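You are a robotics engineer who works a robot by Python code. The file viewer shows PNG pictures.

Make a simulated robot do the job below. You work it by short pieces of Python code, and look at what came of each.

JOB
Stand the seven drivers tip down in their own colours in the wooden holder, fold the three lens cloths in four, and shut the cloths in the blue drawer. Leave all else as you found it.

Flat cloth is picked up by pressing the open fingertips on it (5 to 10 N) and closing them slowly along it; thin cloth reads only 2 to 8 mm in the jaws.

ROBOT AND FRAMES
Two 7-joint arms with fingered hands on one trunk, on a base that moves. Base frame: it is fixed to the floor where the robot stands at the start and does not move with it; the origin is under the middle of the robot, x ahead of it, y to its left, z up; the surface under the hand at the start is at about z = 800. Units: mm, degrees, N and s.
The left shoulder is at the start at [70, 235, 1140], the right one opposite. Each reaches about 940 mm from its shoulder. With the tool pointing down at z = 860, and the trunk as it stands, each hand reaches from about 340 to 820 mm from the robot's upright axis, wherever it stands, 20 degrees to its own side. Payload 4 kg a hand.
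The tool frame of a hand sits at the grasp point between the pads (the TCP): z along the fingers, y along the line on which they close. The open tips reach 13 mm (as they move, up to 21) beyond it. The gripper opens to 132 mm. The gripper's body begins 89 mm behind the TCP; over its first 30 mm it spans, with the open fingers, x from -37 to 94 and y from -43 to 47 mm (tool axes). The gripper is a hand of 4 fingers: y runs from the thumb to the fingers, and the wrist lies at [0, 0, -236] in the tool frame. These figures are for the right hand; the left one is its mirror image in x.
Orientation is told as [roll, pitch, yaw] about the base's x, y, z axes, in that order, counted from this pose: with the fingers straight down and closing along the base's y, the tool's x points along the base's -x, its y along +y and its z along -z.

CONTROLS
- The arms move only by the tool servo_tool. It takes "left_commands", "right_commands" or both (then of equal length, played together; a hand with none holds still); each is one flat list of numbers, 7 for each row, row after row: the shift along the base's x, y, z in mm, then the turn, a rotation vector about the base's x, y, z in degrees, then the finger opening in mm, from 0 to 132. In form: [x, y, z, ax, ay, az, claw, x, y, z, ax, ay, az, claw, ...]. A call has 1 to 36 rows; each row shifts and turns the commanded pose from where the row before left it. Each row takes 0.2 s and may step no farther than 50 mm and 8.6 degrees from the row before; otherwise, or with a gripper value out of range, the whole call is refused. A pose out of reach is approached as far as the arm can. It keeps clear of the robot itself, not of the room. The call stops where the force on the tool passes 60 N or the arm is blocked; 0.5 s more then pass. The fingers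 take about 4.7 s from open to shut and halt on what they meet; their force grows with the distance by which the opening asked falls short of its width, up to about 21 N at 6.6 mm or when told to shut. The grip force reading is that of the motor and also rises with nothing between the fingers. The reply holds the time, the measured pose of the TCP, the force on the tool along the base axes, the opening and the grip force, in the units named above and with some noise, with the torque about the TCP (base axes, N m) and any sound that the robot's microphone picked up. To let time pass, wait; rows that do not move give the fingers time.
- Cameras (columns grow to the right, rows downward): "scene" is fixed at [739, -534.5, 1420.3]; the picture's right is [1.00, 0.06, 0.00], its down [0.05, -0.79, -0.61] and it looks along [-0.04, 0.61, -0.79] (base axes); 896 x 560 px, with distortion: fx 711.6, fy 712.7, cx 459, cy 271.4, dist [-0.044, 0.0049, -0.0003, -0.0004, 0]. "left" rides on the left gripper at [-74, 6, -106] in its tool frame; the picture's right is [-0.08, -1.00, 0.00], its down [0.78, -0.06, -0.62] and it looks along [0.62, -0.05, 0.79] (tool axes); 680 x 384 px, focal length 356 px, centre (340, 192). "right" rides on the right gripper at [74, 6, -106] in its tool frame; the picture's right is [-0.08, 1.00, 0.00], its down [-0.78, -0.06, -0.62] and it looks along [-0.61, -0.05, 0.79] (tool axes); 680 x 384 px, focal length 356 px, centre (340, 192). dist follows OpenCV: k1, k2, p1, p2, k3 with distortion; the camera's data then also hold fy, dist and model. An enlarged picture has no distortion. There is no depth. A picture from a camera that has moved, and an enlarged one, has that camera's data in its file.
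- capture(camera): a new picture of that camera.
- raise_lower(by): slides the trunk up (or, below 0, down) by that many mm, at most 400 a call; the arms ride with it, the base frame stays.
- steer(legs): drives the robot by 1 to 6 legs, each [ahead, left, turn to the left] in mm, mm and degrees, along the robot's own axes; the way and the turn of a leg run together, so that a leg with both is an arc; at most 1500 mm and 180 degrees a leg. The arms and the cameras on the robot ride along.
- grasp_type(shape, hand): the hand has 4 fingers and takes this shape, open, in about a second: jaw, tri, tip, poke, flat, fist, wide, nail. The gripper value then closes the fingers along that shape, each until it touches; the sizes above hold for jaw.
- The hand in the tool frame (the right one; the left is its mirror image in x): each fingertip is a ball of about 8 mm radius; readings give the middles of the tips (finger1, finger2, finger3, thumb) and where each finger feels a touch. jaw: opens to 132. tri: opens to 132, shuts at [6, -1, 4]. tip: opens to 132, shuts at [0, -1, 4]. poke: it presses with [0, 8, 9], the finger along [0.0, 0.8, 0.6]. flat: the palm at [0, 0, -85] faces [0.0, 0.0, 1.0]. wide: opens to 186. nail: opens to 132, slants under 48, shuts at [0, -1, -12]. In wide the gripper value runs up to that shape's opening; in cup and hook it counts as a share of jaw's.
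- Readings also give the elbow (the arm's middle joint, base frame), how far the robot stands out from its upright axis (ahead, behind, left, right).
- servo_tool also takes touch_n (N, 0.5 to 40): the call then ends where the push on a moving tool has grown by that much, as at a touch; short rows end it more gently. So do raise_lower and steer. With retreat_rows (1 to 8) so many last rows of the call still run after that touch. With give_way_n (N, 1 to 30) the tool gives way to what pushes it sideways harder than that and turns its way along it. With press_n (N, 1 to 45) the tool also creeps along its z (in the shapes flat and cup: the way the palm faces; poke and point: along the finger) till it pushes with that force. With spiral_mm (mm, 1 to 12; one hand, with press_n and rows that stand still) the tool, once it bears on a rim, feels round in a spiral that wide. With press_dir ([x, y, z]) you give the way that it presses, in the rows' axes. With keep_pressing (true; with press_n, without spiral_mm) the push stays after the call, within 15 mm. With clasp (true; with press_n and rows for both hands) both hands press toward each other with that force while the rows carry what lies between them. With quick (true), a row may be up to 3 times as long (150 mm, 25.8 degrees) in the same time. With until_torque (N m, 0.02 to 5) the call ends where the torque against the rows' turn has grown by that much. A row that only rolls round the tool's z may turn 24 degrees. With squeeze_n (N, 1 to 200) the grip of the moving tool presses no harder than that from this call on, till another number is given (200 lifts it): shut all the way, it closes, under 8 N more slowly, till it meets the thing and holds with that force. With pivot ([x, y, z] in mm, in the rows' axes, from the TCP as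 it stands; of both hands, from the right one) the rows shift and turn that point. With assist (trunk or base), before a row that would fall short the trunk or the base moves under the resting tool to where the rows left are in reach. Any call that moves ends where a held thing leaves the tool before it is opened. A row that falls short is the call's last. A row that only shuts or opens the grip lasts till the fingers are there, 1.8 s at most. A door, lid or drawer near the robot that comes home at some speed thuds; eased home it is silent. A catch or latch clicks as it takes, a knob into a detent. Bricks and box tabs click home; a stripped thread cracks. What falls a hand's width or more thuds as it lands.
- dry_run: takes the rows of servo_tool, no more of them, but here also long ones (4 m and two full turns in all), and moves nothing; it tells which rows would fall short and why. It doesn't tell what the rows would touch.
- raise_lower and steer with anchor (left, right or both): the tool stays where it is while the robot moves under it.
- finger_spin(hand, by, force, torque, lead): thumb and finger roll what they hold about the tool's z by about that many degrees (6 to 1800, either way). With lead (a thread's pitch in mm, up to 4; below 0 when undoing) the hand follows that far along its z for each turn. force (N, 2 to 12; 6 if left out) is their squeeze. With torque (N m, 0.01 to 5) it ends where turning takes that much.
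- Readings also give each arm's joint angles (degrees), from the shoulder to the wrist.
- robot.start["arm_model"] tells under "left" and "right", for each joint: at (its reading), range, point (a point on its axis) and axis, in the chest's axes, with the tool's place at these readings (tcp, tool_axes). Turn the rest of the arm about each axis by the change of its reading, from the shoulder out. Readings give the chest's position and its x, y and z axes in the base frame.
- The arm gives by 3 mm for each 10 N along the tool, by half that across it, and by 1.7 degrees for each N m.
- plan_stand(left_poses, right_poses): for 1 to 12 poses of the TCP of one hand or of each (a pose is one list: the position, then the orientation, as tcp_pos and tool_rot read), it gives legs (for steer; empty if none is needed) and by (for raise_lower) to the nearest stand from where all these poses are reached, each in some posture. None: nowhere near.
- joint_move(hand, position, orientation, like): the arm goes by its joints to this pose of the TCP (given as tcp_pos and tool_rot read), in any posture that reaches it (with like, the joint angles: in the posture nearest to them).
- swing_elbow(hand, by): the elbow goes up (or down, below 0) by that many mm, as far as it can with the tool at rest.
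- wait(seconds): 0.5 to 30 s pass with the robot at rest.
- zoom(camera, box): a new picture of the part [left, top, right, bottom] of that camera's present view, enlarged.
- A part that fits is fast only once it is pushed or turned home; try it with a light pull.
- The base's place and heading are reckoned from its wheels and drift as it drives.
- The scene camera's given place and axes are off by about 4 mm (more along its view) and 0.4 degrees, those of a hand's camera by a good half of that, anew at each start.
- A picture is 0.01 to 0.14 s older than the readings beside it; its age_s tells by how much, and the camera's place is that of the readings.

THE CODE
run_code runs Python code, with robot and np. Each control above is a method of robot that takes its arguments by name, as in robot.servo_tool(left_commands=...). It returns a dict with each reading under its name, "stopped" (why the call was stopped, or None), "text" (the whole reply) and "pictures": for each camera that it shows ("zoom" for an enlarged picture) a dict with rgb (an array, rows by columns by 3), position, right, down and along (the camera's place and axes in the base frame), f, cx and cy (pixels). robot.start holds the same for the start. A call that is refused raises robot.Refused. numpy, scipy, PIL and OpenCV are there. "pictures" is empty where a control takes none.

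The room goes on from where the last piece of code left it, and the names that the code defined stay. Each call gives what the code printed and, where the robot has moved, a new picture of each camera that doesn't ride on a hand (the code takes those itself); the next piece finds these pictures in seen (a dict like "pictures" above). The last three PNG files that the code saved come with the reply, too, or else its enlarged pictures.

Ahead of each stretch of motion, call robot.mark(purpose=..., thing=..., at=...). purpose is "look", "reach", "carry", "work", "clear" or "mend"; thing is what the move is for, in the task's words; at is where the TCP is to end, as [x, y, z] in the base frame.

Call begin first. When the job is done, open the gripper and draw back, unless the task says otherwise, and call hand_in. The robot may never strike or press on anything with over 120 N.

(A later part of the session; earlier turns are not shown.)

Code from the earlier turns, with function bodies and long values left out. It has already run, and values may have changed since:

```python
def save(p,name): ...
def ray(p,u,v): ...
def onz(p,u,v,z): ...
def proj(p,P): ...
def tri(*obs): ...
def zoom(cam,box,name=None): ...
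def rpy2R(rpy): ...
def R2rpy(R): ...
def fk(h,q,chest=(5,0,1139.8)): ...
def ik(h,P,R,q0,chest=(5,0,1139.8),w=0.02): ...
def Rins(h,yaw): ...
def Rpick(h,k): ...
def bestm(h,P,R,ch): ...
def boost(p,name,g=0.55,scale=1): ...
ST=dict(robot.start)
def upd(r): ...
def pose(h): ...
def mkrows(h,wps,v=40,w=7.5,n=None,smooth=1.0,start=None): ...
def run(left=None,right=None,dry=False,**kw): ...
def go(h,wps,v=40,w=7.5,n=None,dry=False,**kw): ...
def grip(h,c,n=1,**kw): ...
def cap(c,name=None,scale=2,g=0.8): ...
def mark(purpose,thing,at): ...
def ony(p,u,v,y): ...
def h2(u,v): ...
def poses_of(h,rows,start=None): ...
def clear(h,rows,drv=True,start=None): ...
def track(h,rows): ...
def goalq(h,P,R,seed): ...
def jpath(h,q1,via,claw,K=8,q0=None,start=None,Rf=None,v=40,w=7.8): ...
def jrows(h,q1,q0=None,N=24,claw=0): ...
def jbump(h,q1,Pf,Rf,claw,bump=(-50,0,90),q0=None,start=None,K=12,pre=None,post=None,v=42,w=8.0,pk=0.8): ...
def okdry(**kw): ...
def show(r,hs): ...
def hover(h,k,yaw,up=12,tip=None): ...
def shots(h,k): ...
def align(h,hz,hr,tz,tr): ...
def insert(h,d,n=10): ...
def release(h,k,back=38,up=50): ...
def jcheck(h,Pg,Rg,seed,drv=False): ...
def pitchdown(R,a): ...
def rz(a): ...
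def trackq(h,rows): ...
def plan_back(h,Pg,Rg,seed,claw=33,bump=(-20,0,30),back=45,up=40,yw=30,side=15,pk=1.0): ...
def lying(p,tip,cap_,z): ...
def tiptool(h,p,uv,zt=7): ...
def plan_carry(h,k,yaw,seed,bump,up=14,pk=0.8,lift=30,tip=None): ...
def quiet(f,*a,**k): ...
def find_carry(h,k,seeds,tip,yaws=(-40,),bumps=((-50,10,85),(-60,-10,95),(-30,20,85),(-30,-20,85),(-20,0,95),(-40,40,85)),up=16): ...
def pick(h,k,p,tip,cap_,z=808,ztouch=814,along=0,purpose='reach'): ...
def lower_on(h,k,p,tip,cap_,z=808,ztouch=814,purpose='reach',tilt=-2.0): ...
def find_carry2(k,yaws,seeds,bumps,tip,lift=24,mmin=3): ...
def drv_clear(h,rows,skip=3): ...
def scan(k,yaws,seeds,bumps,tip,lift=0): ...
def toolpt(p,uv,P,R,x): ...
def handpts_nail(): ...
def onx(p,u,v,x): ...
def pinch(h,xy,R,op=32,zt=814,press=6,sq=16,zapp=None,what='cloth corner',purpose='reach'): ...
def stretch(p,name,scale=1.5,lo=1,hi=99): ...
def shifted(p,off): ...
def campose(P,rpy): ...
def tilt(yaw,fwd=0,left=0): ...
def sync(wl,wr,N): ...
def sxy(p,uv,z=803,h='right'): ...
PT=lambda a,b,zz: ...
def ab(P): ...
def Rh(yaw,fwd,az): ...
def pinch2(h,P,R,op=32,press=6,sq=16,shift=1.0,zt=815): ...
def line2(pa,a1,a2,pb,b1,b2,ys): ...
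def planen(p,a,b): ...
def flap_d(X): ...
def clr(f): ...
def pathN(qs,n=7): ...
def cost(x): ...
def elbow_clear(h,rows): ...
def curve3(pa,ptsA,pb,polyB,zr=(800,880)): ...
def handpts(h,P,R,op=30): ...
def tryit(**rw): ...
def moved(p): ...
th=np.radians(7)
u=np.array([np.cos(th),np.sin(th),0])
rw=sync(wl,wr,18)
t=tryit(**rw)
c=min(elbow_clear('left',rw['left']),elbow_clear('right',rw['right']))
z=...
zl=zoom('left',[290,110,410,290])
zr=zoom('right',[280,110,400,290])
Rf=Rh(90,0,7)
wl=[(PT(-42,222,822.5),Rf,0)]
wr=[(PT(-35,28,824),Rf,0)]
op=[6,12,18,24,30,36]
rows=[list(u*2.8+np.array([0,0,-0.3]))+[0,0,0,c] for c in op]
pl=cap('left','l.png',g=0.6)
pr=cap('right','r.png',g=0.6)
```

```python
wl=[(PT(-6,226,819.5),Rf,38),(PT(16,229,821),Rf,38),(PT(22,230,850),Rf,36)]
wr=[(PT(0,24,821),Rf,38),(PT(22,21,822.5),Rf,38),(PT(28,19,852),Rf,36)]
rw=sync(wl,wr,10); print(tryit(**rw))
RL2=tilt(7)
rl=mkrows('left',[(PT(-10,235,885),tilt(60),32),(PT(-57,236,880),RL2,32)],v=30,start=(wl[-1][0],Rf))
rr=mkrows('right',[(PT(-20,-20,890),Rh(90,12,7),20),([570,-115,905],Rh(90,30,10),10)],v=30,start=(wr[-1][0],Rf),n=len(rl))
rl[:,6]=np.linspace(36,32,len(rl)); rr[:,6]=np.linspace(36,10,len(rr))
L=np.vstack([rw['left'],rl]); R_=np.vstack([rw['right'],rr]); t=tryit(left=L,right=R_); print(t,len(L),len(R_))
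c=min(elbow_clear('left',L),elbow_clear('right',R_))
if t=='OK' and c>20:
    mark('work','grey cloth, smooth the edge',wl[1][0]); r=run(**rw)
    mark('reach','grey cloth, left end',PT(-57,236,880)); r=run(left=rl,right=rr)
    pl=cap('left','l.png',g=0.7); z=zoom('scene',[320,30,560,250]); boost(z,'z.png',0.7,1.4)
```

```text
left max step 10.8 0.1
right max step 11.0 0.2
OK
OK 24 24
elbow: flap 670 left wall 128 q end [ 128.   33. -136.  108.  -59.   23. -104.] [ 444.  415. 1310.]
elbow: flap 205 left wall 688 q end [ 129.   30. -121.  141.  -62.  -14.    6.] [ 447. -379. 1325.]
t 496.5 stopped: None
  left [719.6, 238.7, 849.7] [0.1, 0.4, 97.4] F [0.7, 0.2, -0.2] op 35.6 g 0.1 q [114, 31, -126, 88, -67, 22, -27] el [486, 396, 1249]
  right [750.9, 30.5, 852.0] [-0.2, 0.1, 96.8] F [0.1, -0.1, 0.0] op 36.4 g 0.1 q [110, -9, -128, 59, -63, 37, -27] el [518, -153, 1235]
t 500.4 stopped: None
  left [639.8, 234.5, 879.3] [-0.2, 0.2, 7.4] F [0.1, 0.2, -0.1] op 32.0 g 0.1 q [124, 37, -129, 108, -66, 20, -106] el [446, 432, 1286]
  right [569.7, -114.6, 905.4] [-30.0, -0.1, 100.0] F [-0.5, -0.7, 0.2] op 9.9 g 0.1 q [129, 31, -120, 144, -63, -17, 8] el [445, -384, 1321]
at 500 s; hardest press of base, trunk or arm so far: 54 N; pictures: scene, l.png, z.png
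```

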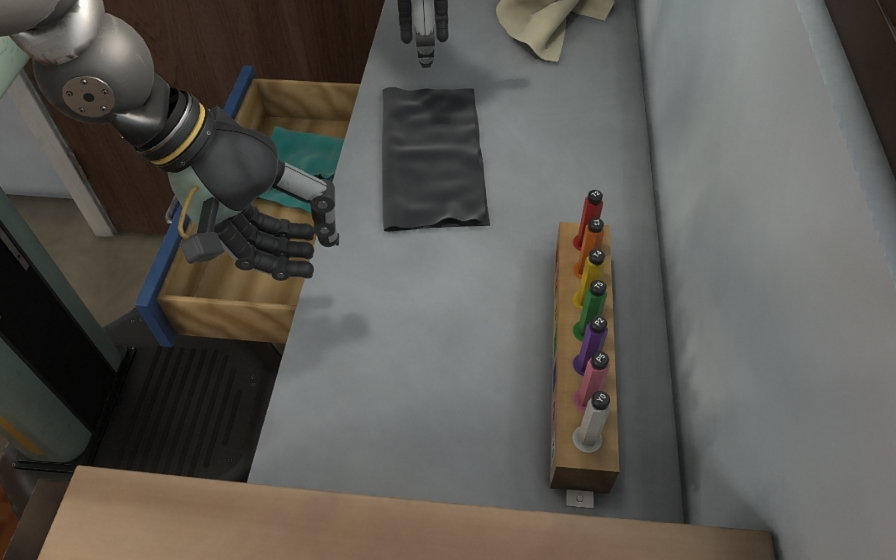

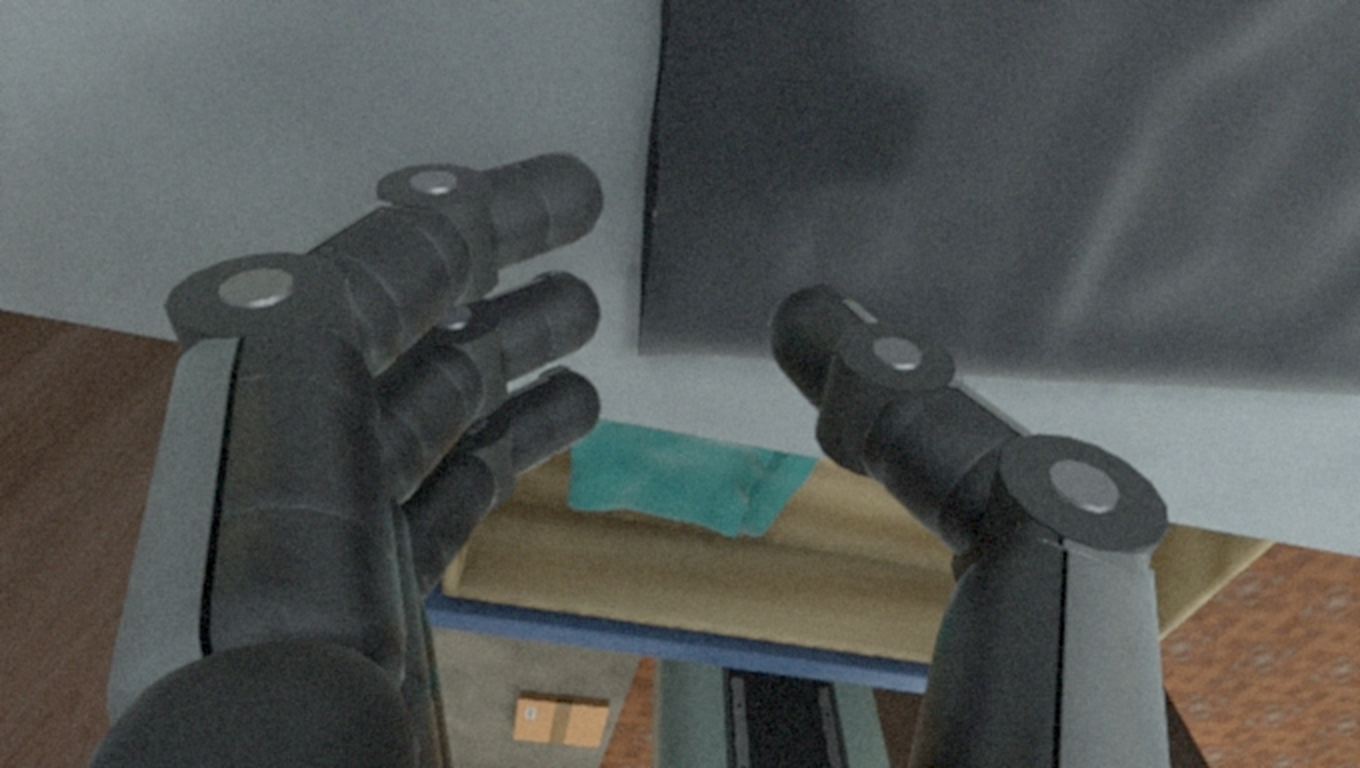

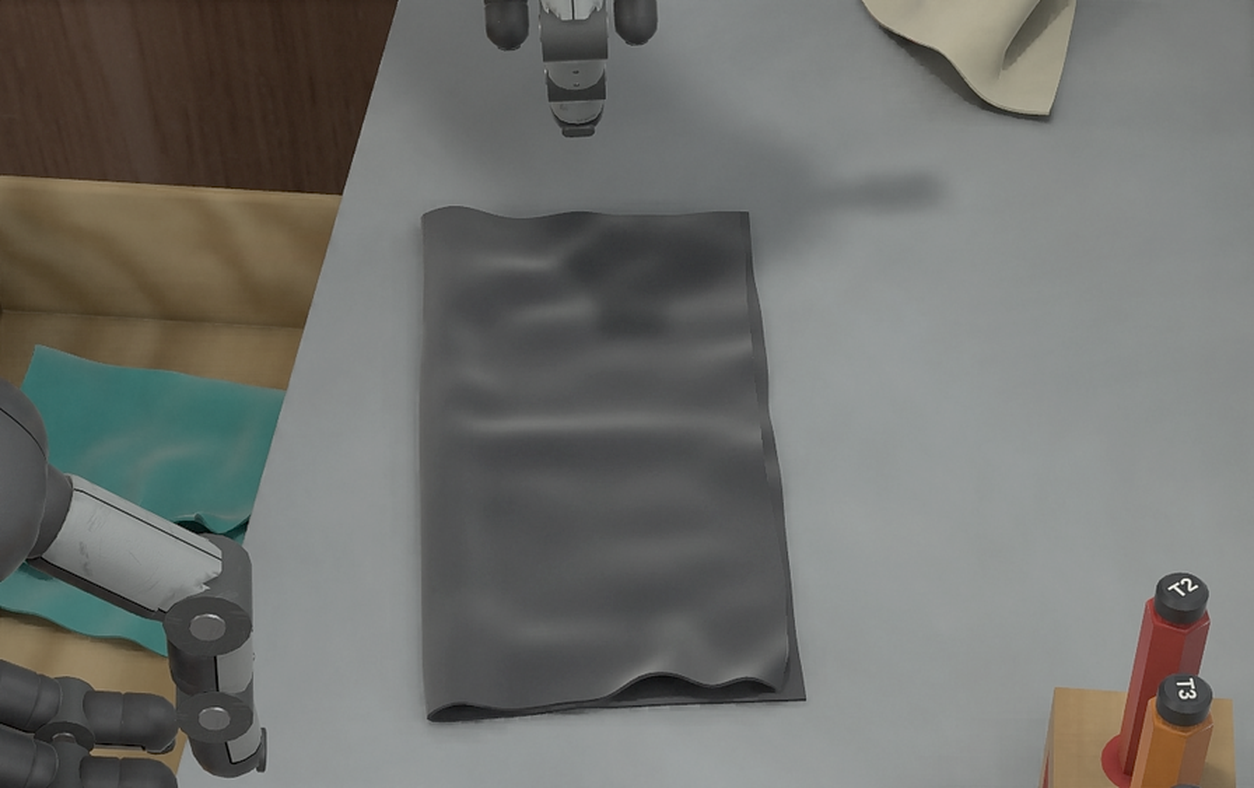

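```python
print([ab(sxy(z,(a/1.4,b/1.4),zz,h='left')) for a,b,zz in ((805,700,802.5),(428,716,805),(422,216,806),(749,212,804))])
print([ab(onz(pl,*h2(*uv),804)) for uv in ((639,353),(645,200),(660,0),(1300,390))])
print(ST['left_joint angles'],[j['range'] for j in robot.start['arm_model']['left']['joints']] if 'joints' in robot.start['arm_model']['left'] else robot.start['arm_model']['left'].keys())
```

```text
[array([ 5.9, -3. ]), array([-115.8,   -4.8]), array([-119.3,  247.2]), array([  5.5, 244.8])]
[array([-113.6,  244.5]), array([-62.9, 245.3]), array([-14.6, 244.4]), array([-110.8,   28.6])]
[124.4, 37.4, -128.6, 108.4, -66.2, 20.4, -106.2] dict_keys(['at', 'range', 'point', 'axis', 'slides', 'tcp', 'tool_axes'])
at 500 s; hardest press of base, trunk or arm so far: 54 N; pictures: none, as the robot has not moved
```

```python
P=PT(-55,232.5,815); mark('reach','grey cloth, left end',P)
r=pinch2('left',P,RL2,op=32,press=6,sq=9,zt=815)
print(r['left_opening'] if 'left_opening' in r else [k for k in r])
pl=cap('left','l.png',g=0.55); z=zoom('scene',[340,20,520,140]); boost(z,'z.png',0.6,1.3)
```

```text
t 501.8 stopped: None
  left [641.7, 232.2, 822.4] [0.2, 0.2, 7.0] F [0.3, 0.3, 0.3] op 32.0 g 0.0 q [115, 37, -127, 107, -65, 13, -107] el [466, 432, 1246]
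t 504.7 stopped: None
  left [643.8, 217.3, 814.6] [0.1, 0.0, 7.0] F [-0.5, 0.5, 7.3] op 0.0 g 2.0 q [114, 36, -126, 106, -64, 12, -106] el [475, 421, 1241]
[[-23.0, 2.4, 4.7], [-0.1, 8.6, 5.7], [23.7, 5.0, 6.2], [-0.9, -10.1, 4.2]]
0.0
at 505 s; hardest press of base, trunk or arm so far: 54 N; pictures: scene, l.png, z.png
```

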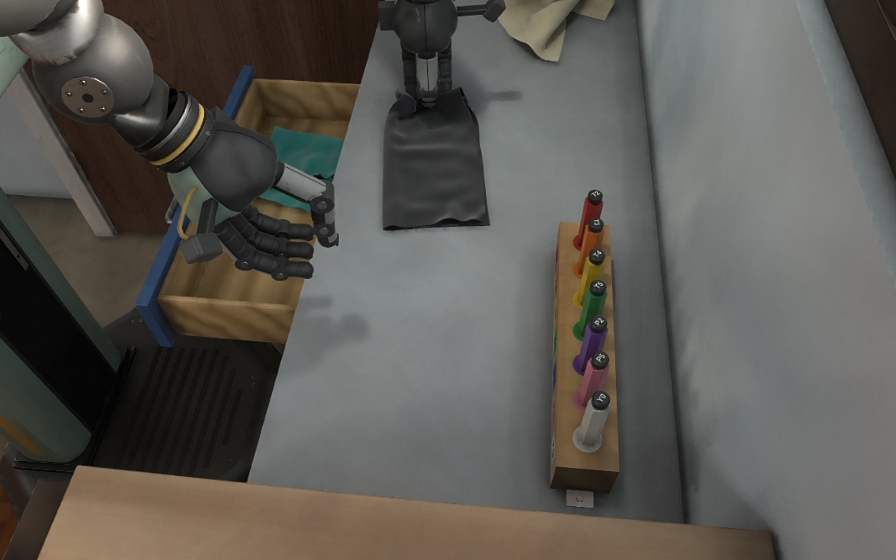

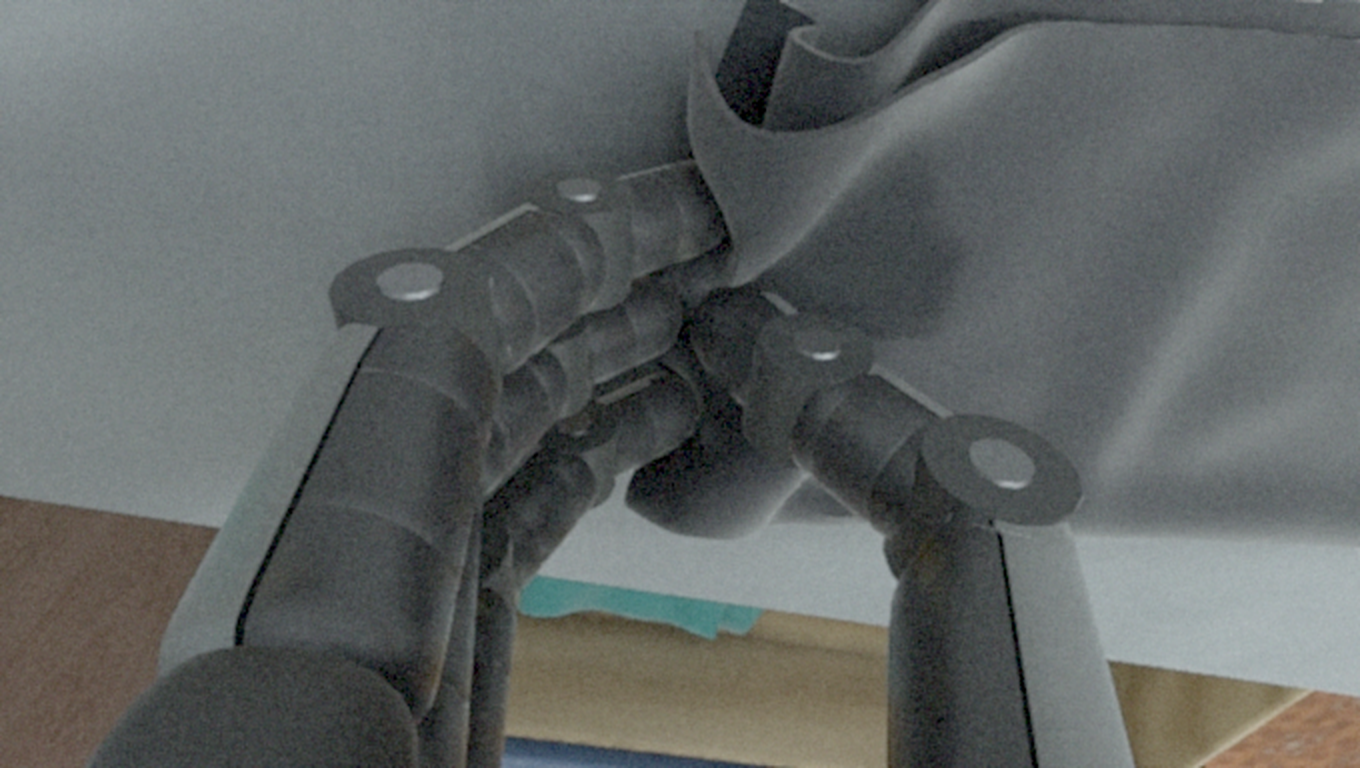

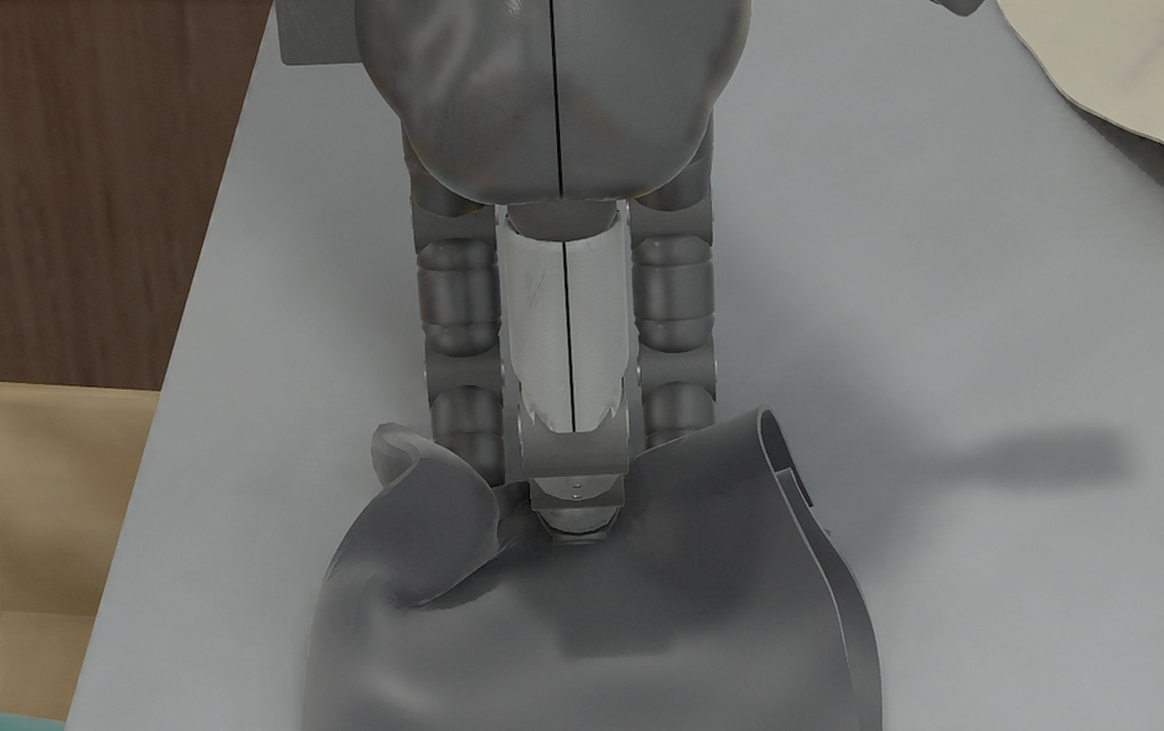

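```python
r=run(left=[[0,0,0,0,0,0,0]]*4,squeeze_n=9); print(r['left_fingertips'])
mark('work','grey cloth, second fold',PT(-55,150,878))
r=go('left',[(PT(-55,208,832),RL2,0),(PT(-55,180,860),RL2,0),(PT(-55,150,878),RL2,0)],v=14)
print(r['left_fingertips'])
pl=cap('left','l.png',g=0.55); z=zoom('scene',[320,30,560,250]); boost(z,'z.png',0.6,1.4)
```

```text
t 506.4 stopped: None
  left [643.6, 216.9, 814.0] [0.1, 0.0, 7.0] F [-0.2, -0.8, 6.8] op 0.0 g 8.7 q [114, 35, -126, 106, -64, 12, -106] el [475, 421, 1241]
   ['left_mean force: [-0.17, -0.85, 6.92]', 'right_mean force: [-0.25, -0.79, 0.23]']
[[-22.9, -2.8, 2.7], [-0.1, 8.6, 5.7], [23.3, -0.2, 4.1], [0.0, -8.6, 3.2]]
t 508.8 stopped: None
  left [651.7, 151.2, 875.2] [0.2, 0.0, 7.0] F [-0.1, 0.2, -0.3] op 0.0 g 2.6 q [117, 27, -119, 103, -69, 20, -100] el [488, 375, 1271]
[[-22.6, -1.0, 2.8], [-1.3, 9.1, 7.2], [22.3, 0.0, 3.0], [0.3, -3.3, 0.3]]
at 509 s; hardest press of base, trunk or arm so far: 54 N; pictures: scene, l.png, z.png
```

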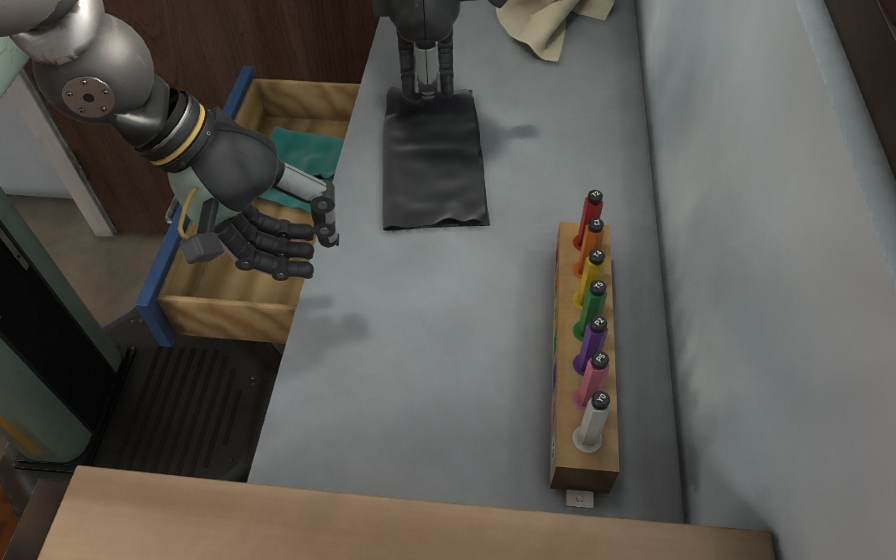

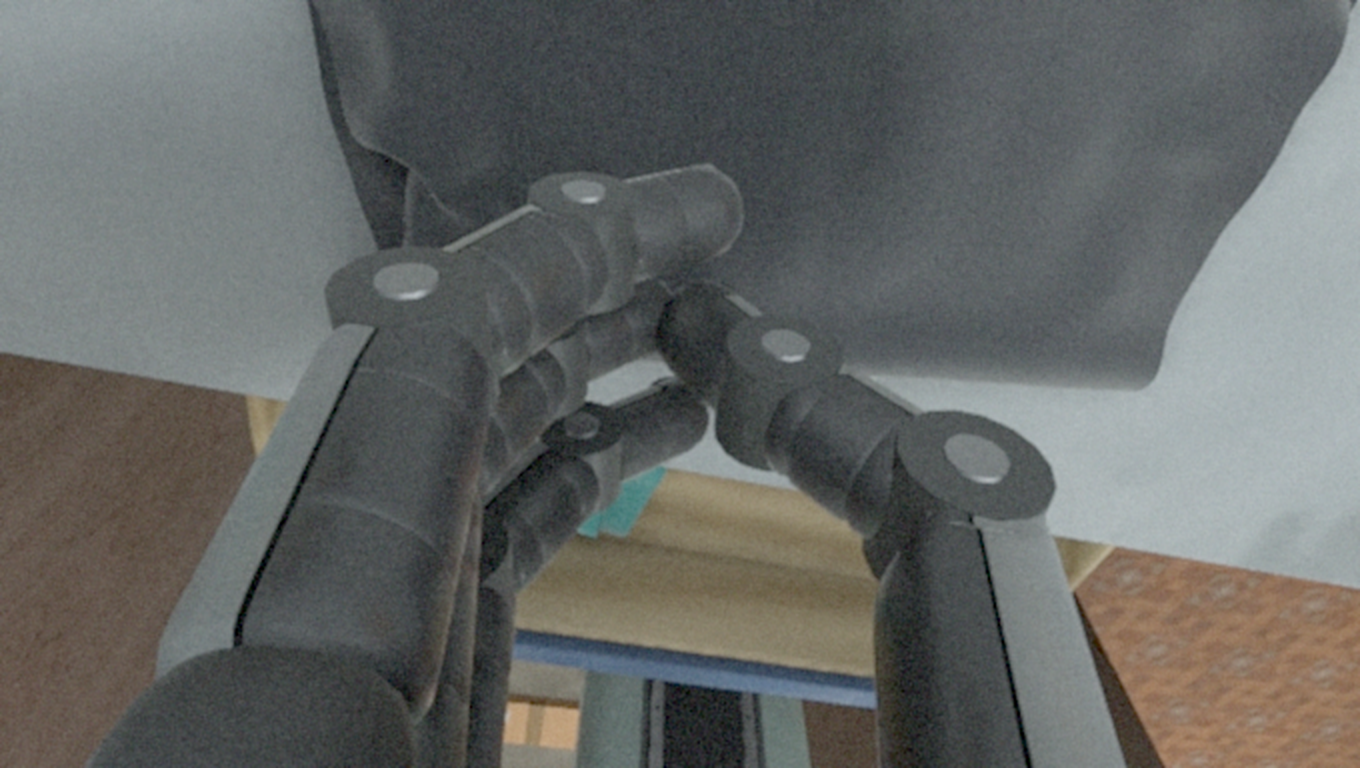

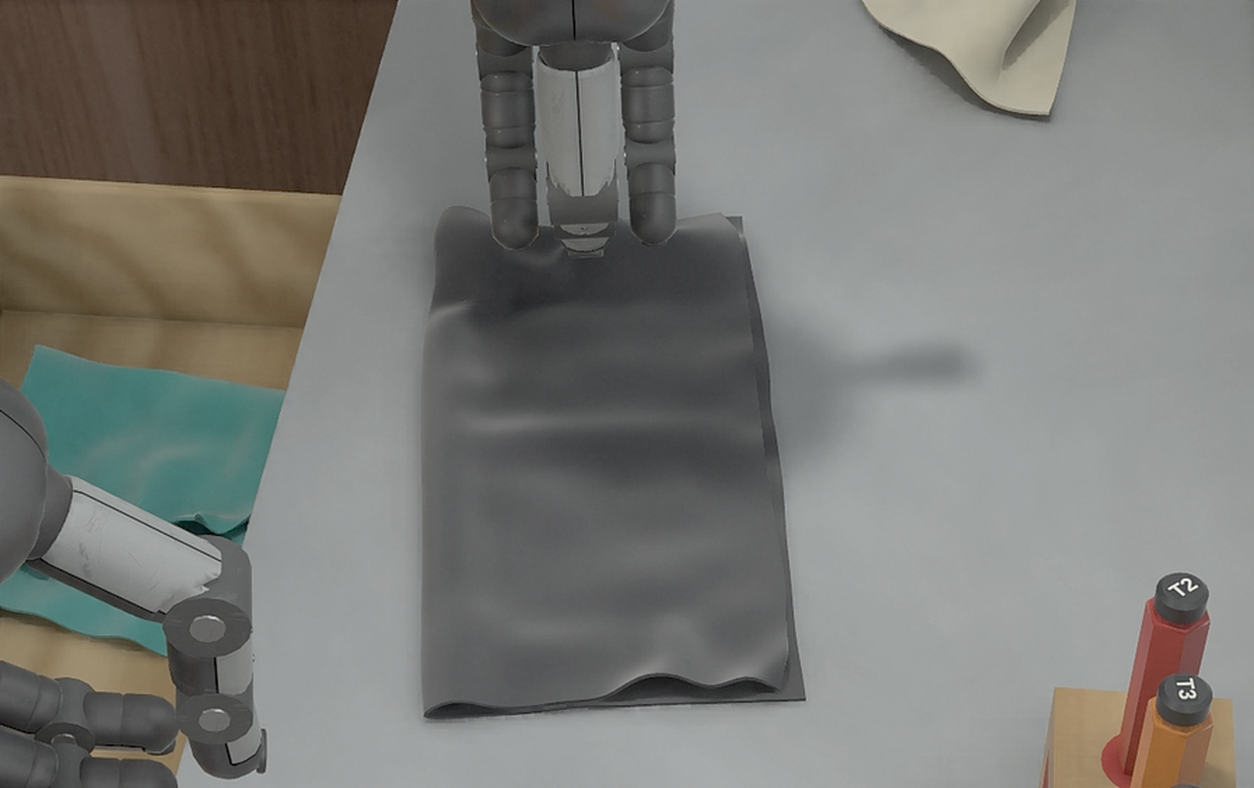

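```python
print([ab(sxy(z,(a/1.4,b/1.4),zz,h='left')) for a,b,zz in ((805,700,802.5),(424,714,805),(436,225,808),(742,217,803))])
P=PT(-57,120.5,815); mark('mend','grey cloth, pinch its centre line',P)
r=go('left',[(PT(-57,124,845),RL2,42),(PT(-57,120.5,823),RL2,42)],v=12)
rows=[[0,0,0,0,0,0,42]]*3+[[0,0,0,0,0,0,c] for c in np.arange(38,0,-4)]+[[0,0,0,0,0,0,0]]*3
r=run(left=rows,press_n=7,squeeze_n=16); print(r['left_fingertips'])
pl=cap('left','l.png',g=0.55); z=zoom('scene',[320,30,560,250]); boost(z,'z.png',0.6,1.4)
```

```text
[array([ 5.9, -3. ]), array([-117.1,   -3.9]), array([-113.8,  238.9]), array([  2.8, 243.2])]
t 510.9 stopped: None
  left [653.4, 119.7, 822.8] [-0.1, 0.2, 7.1] F [0.4, 0.2, 0.1] op 41.1 g 0.0 q [110, 23, -120, 100, -66, 15, -97] el [510, 349, 1240]
t 515.6 stopped: None
  left [653.8, 119.5, 813.1] [0.0, 0.1, 7.1] F [-0.4, 0.7, 8.9] op 8.6 g 15.9 q [109, 22, -120, 99, -65, 14, -97] el [513, 347, 1234]
   ['left_mean force: [-0.06, 0.77, 5.5]', 'right_mean force: [-0.11, -0.59, 0.21]']
[[-22.7, 8.4, 3.2], [-0.3, 13.5, 4.0], [22.6, 6.7, 3.7], [0.2, -5.4, -0.5]]
at 516 s; hardest press of base, trunk or arm so far: 54 N; pictures: scene, l.png, z.png
```

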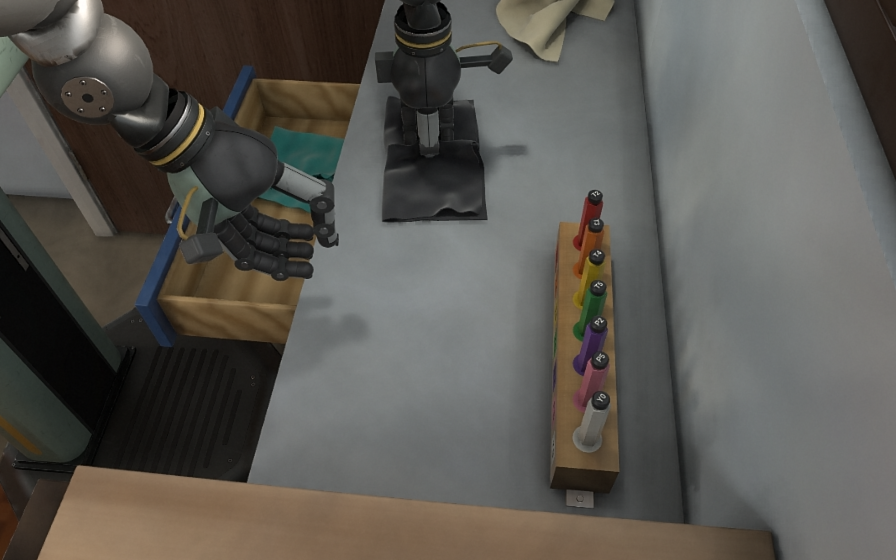

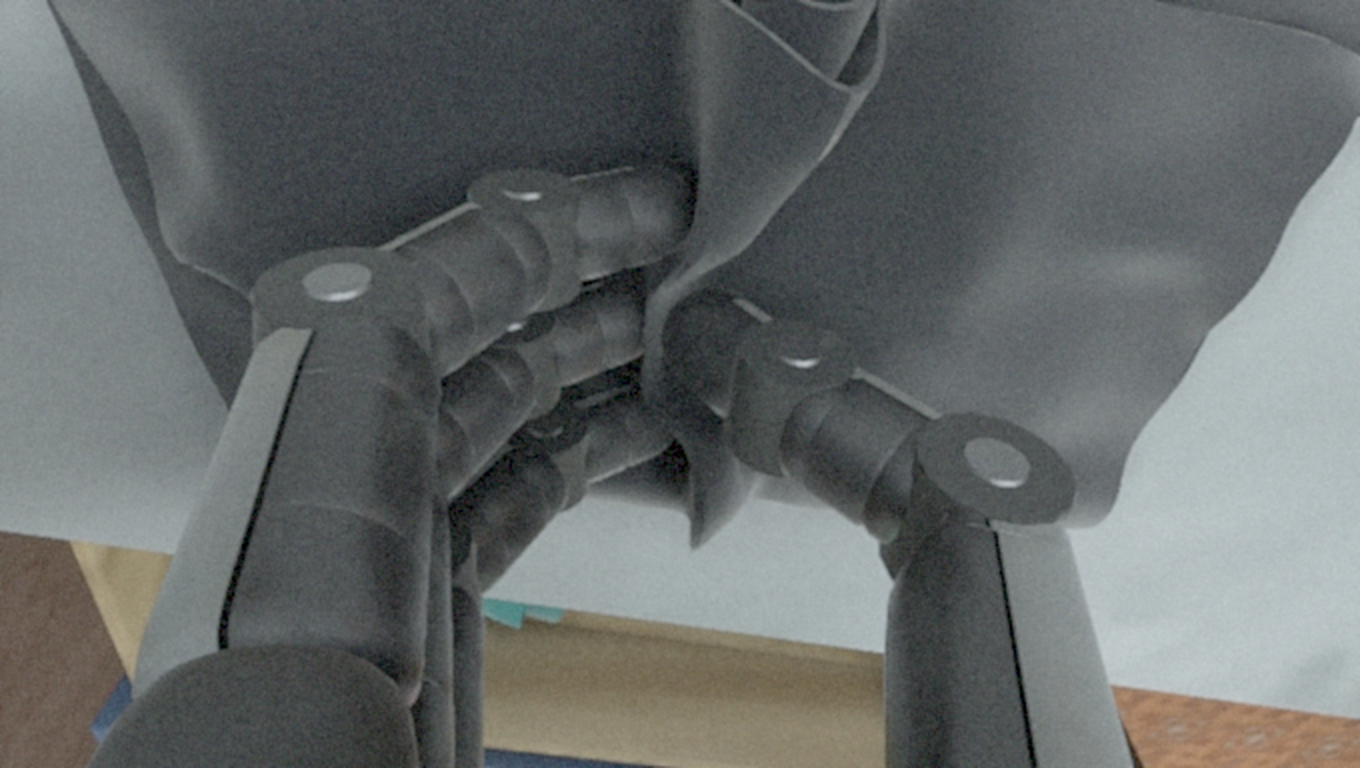

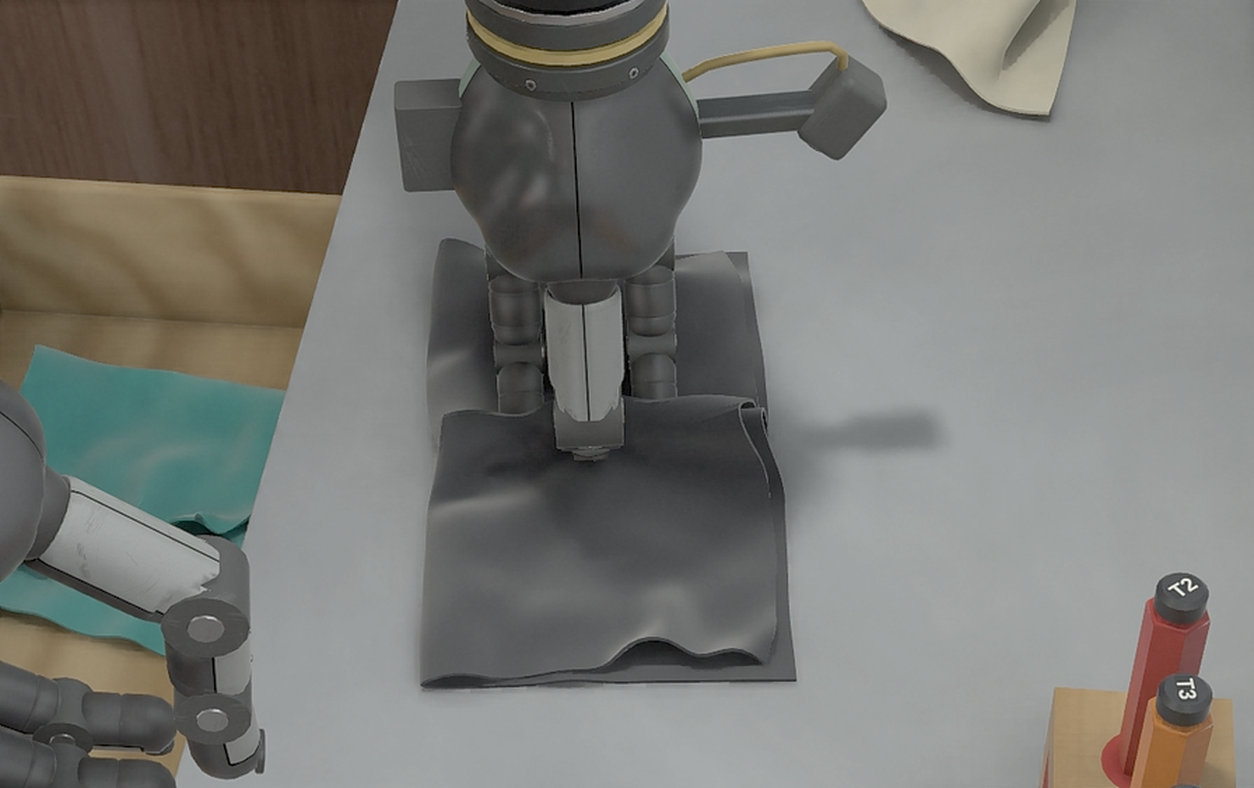

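```python
P0,_=pose('left'); X=450
up=[([P0[0],P0[1],860],RL2,0),([P0[0]-3,P0[1],950],RL2,0)]
ra=mkrows('left',up,v=20)
rb=mkrows('left',[([520,50,945],tilt(3,0,-10),0),([X,-70,915],tilt(0,0,-22),0),([X,-125,900],tilt(0,0,-25),0),([X,-128,845],tilt(0,0,-25),0)],v=30,start=(np.array(up[-1][0]),RL2))
dr=[([X,-60,822],tilt(0,0,-25),0),([X,-18,797],tilt(0,0,-25),0),([X,4,770],tilt(0,0,-25),0),([X,35,758],tilt(0,0,-22),0),([X,70,740],tilt(0,0,-18),0),([X,88,720],tilt(0,0,-10),0)]
rc=mkrows('left',dr,v=18,start=(np.array([X,-128,845.]),tilt(0,0,-25)))
rr=mkrows('right',[([640,-100,960],Rh(90,25,10),10),([735,-60,1005],Rh(90,20,10),20)],v=30)
print(len(ra),len(rb),len(rc),len(rr))
L=np.vstack([ra,rb,rc]); print(tryit(left=L,right=rr)); elbow_clear('left',L); elbow_clear('right',rr)
from scipy.spatial.distance import cdist
pa=poses_of('left',L); pb=poses_of('right',rr)
print([int(cdist(handpts('left',*pa[i],0),handpts('right',*pb[min(i,len(pb)-1)],20)).min()) for i in range(len(pa))])
```

```text
9 16 17 9
OK
elbow: flap 475 left wall 125 q end [  97.   29. -123.  132.  -53.  -16.  -85.] [ 508.  387. 1159.]
elbow: flap 199 left wall 854 q end [ 128.   18. -117.   95.  -64.   17.  -22.] [ 465. -311. 1338.]
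[154, 140, 127, 111, 96, 81, 75, 69, 69, 71, 76, 76, 82, 87, 86, 86, 89, 92, 99, 108, 112, 115, 122, 132, 137, 136, 135, 136, 138, 143, 151, 160, 171, 182, 193, 203, 210, 216, 222, 223, 222, 221]
at 516 s; hardest press of base, trunk or arm so far: 54 N; pictures: scene
```

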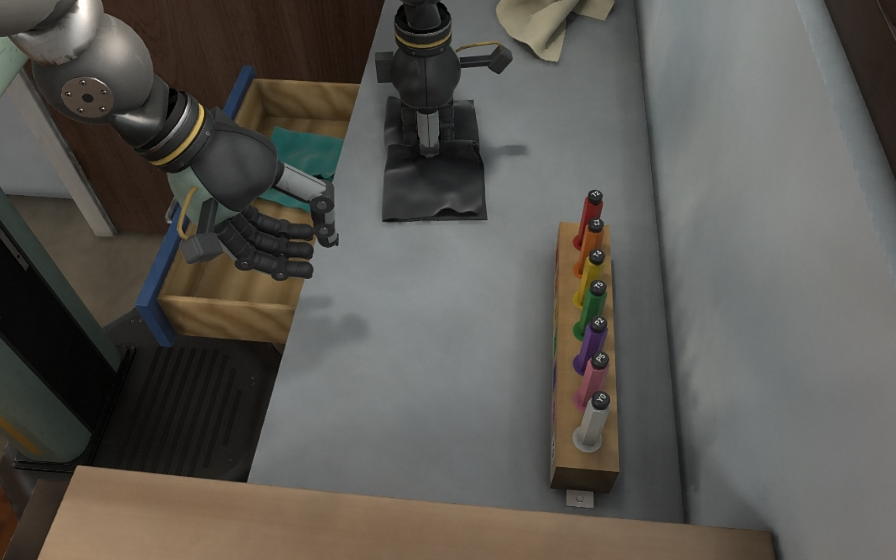

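```python
rr=mkrows('right',[([640,-130,960],Rh(90,25,10),10),([745,-115,1010],Rh(90,18,10),20)],v=30)
pa=poses_of('left',L); pb=poses_of('right',rr)
dmin=min(cdist(handpts('left',*pa[i],0),handpts('right',*pb[min(i,len(pb)-1)],20)).min() for i in range(len(pa))); print(dmin); t=tryit(left=ra,right=rr); print(t); c=elbow_clear('right',rr)
if t=='OK' and dmin>75 and c>20:
    mark('work','grey cloth, second fold',up[-1][0]); r=run(left=ra,right=rr); print(r['left_fingertips'])
    pl=cap('left','l.png',g=0.55); pr=cap('right','r.png',g=0.6); z=zoom('scene',[320,0,560,250]); boost(z,'z.png',0.6,1.4)
```

```text
120.8684569979677
OK
elbow: flap 196 left wall 887 q end [ 129.   24. -119.   94.  -66.   19.  -30.] [ 456. -344. 1334.]
t 518.0 stopped: None
  left [650.7, 119.3, 947.5] [-0.2, 0.1, 6.6] F [0.0, 0.2, -0.4] op 2.1 g 16.5 q [125, 23, -118, 101, -71, 29, -98] el [473, 350, 1317]
  right [745.4, -114.4, 1009.7] [-18.1, -0.2, 99.9] F [-0.2, -0.4, -0.1] op 18.2 g 0.1 q [130, 24, -119, 95, -65, 19, -29] el [453, -345, 1338]
[[-22.8, 3.0, 2.1], [0.5, 13.8, 5.5], [22.8, 2.3, 1.7], [-0.3, -3.0, 1.4]]
at 520 s; hardest press of base, trunk or arm so far: 54 N; pictures: scene, l.png, r.png, z.png
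```

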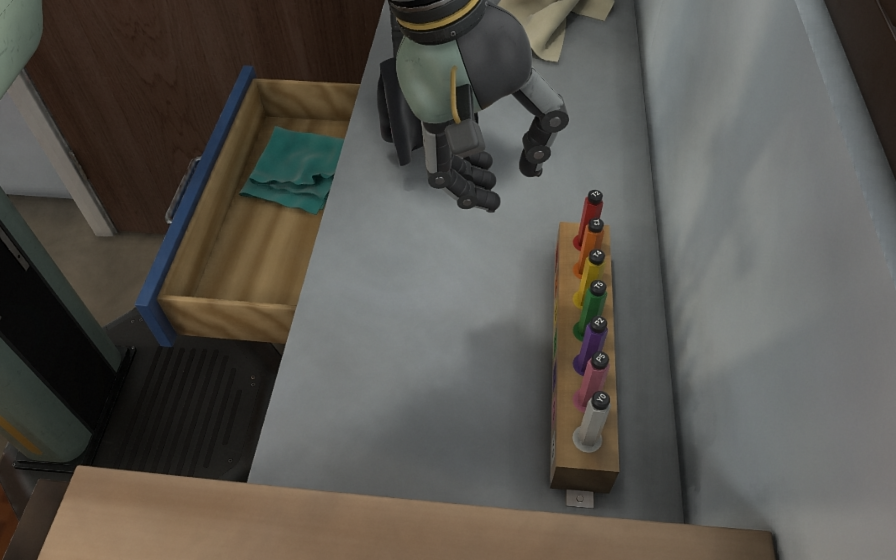

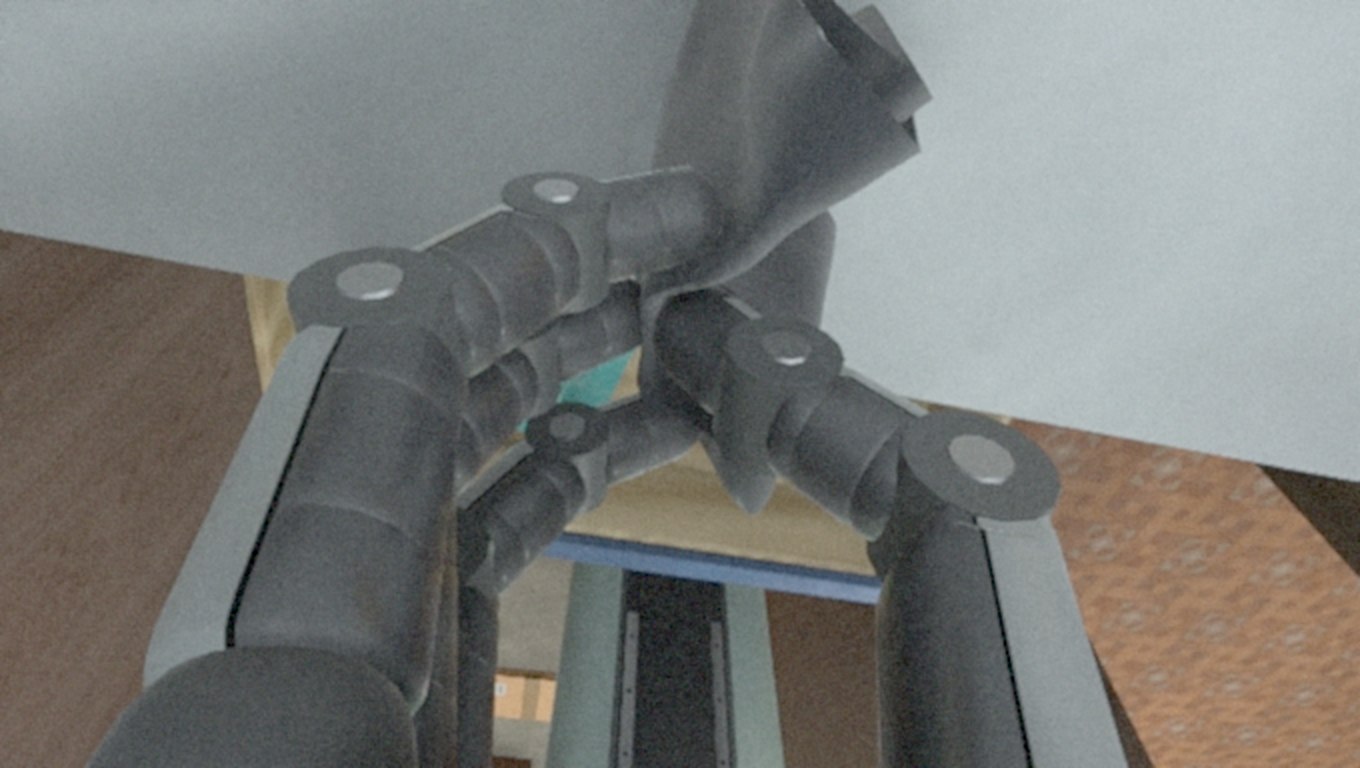

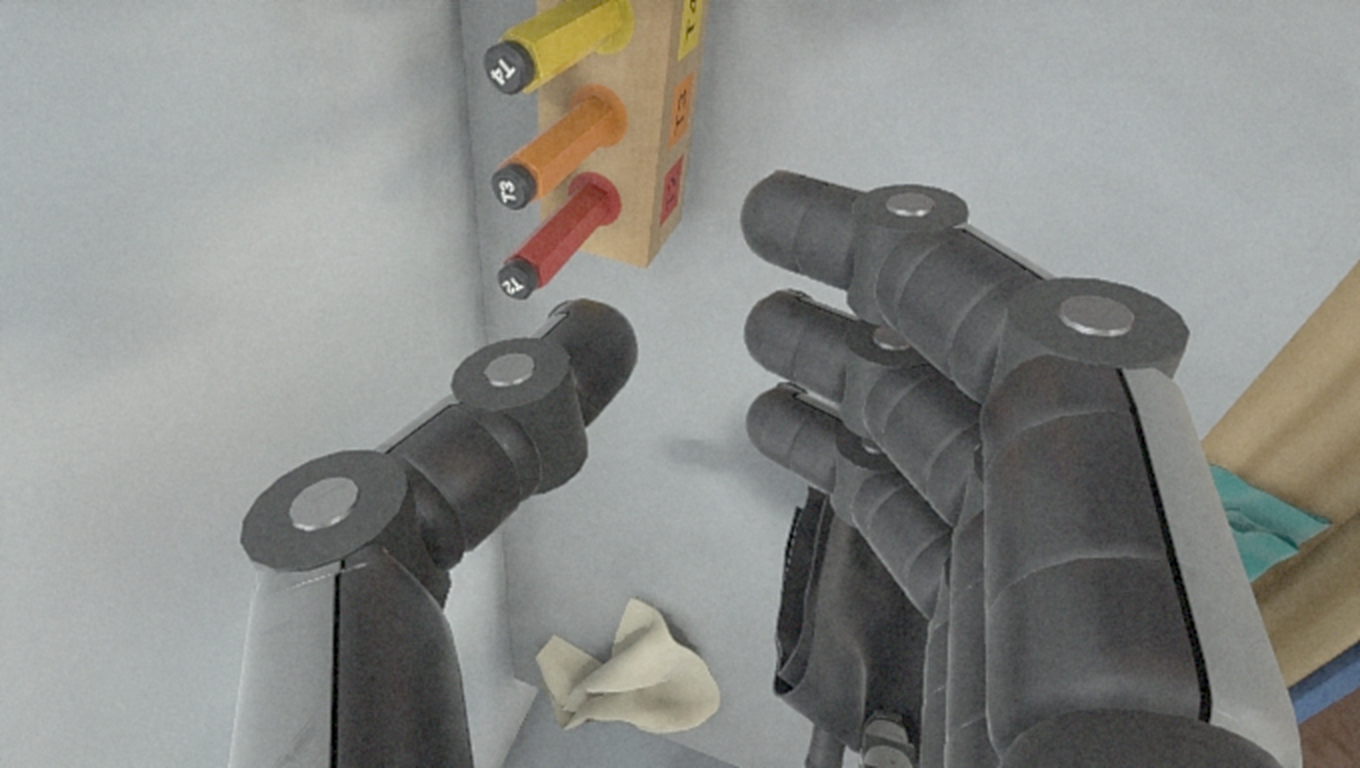

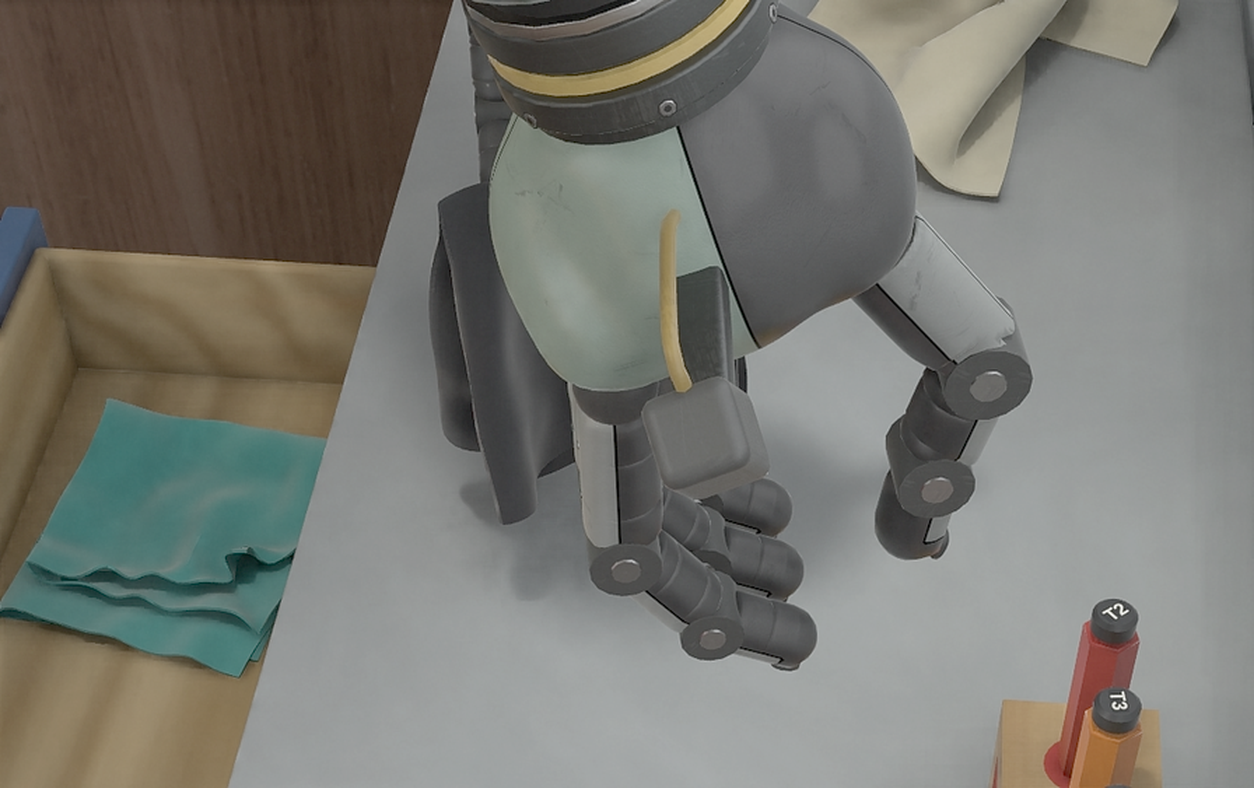

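```python
rb=mkrows('left',[([520,50,945],tilt(3,0,-10),0),([X,-70,920],tilt(0,0,-22),0),([X,-128,903],tilt(0,0,-25),0),([X,-128,850],tilt(0,0,-25),0)],v=26)
t=tryit(left=rb); print(t)
if t=='OK':
    mark('carry','grey cloth, into the drawer',[X,-128,850]); r=run(left=rb); print(r['left_fingertips'])
    pl=cap('left','l.png',g=0.6); z=zoom('scene',[100,120,380,400]); boost(z,'z.png',0.6,1.4)
```

```text
OK
t 523.5 stopped: None
  left [450.3, -127.8, 849.8] [-24.8, 0.1, 0.3] F [0.2, 0.2, -0.3] op 0.0 g 16.2 q [107, 8, -106, 125, -48, -5, -63] el [530, 256, 1231]
[[-22.7, 2.3, 3.1], [0.5, 13.8, 5.5], [23.0, 1.5, 1.7], [-0.3, -3.0, 1.4]]
at 524 s; hardest press of base, trunk or arm so far: 54 N; pictures: scene, l.png, z.png
```

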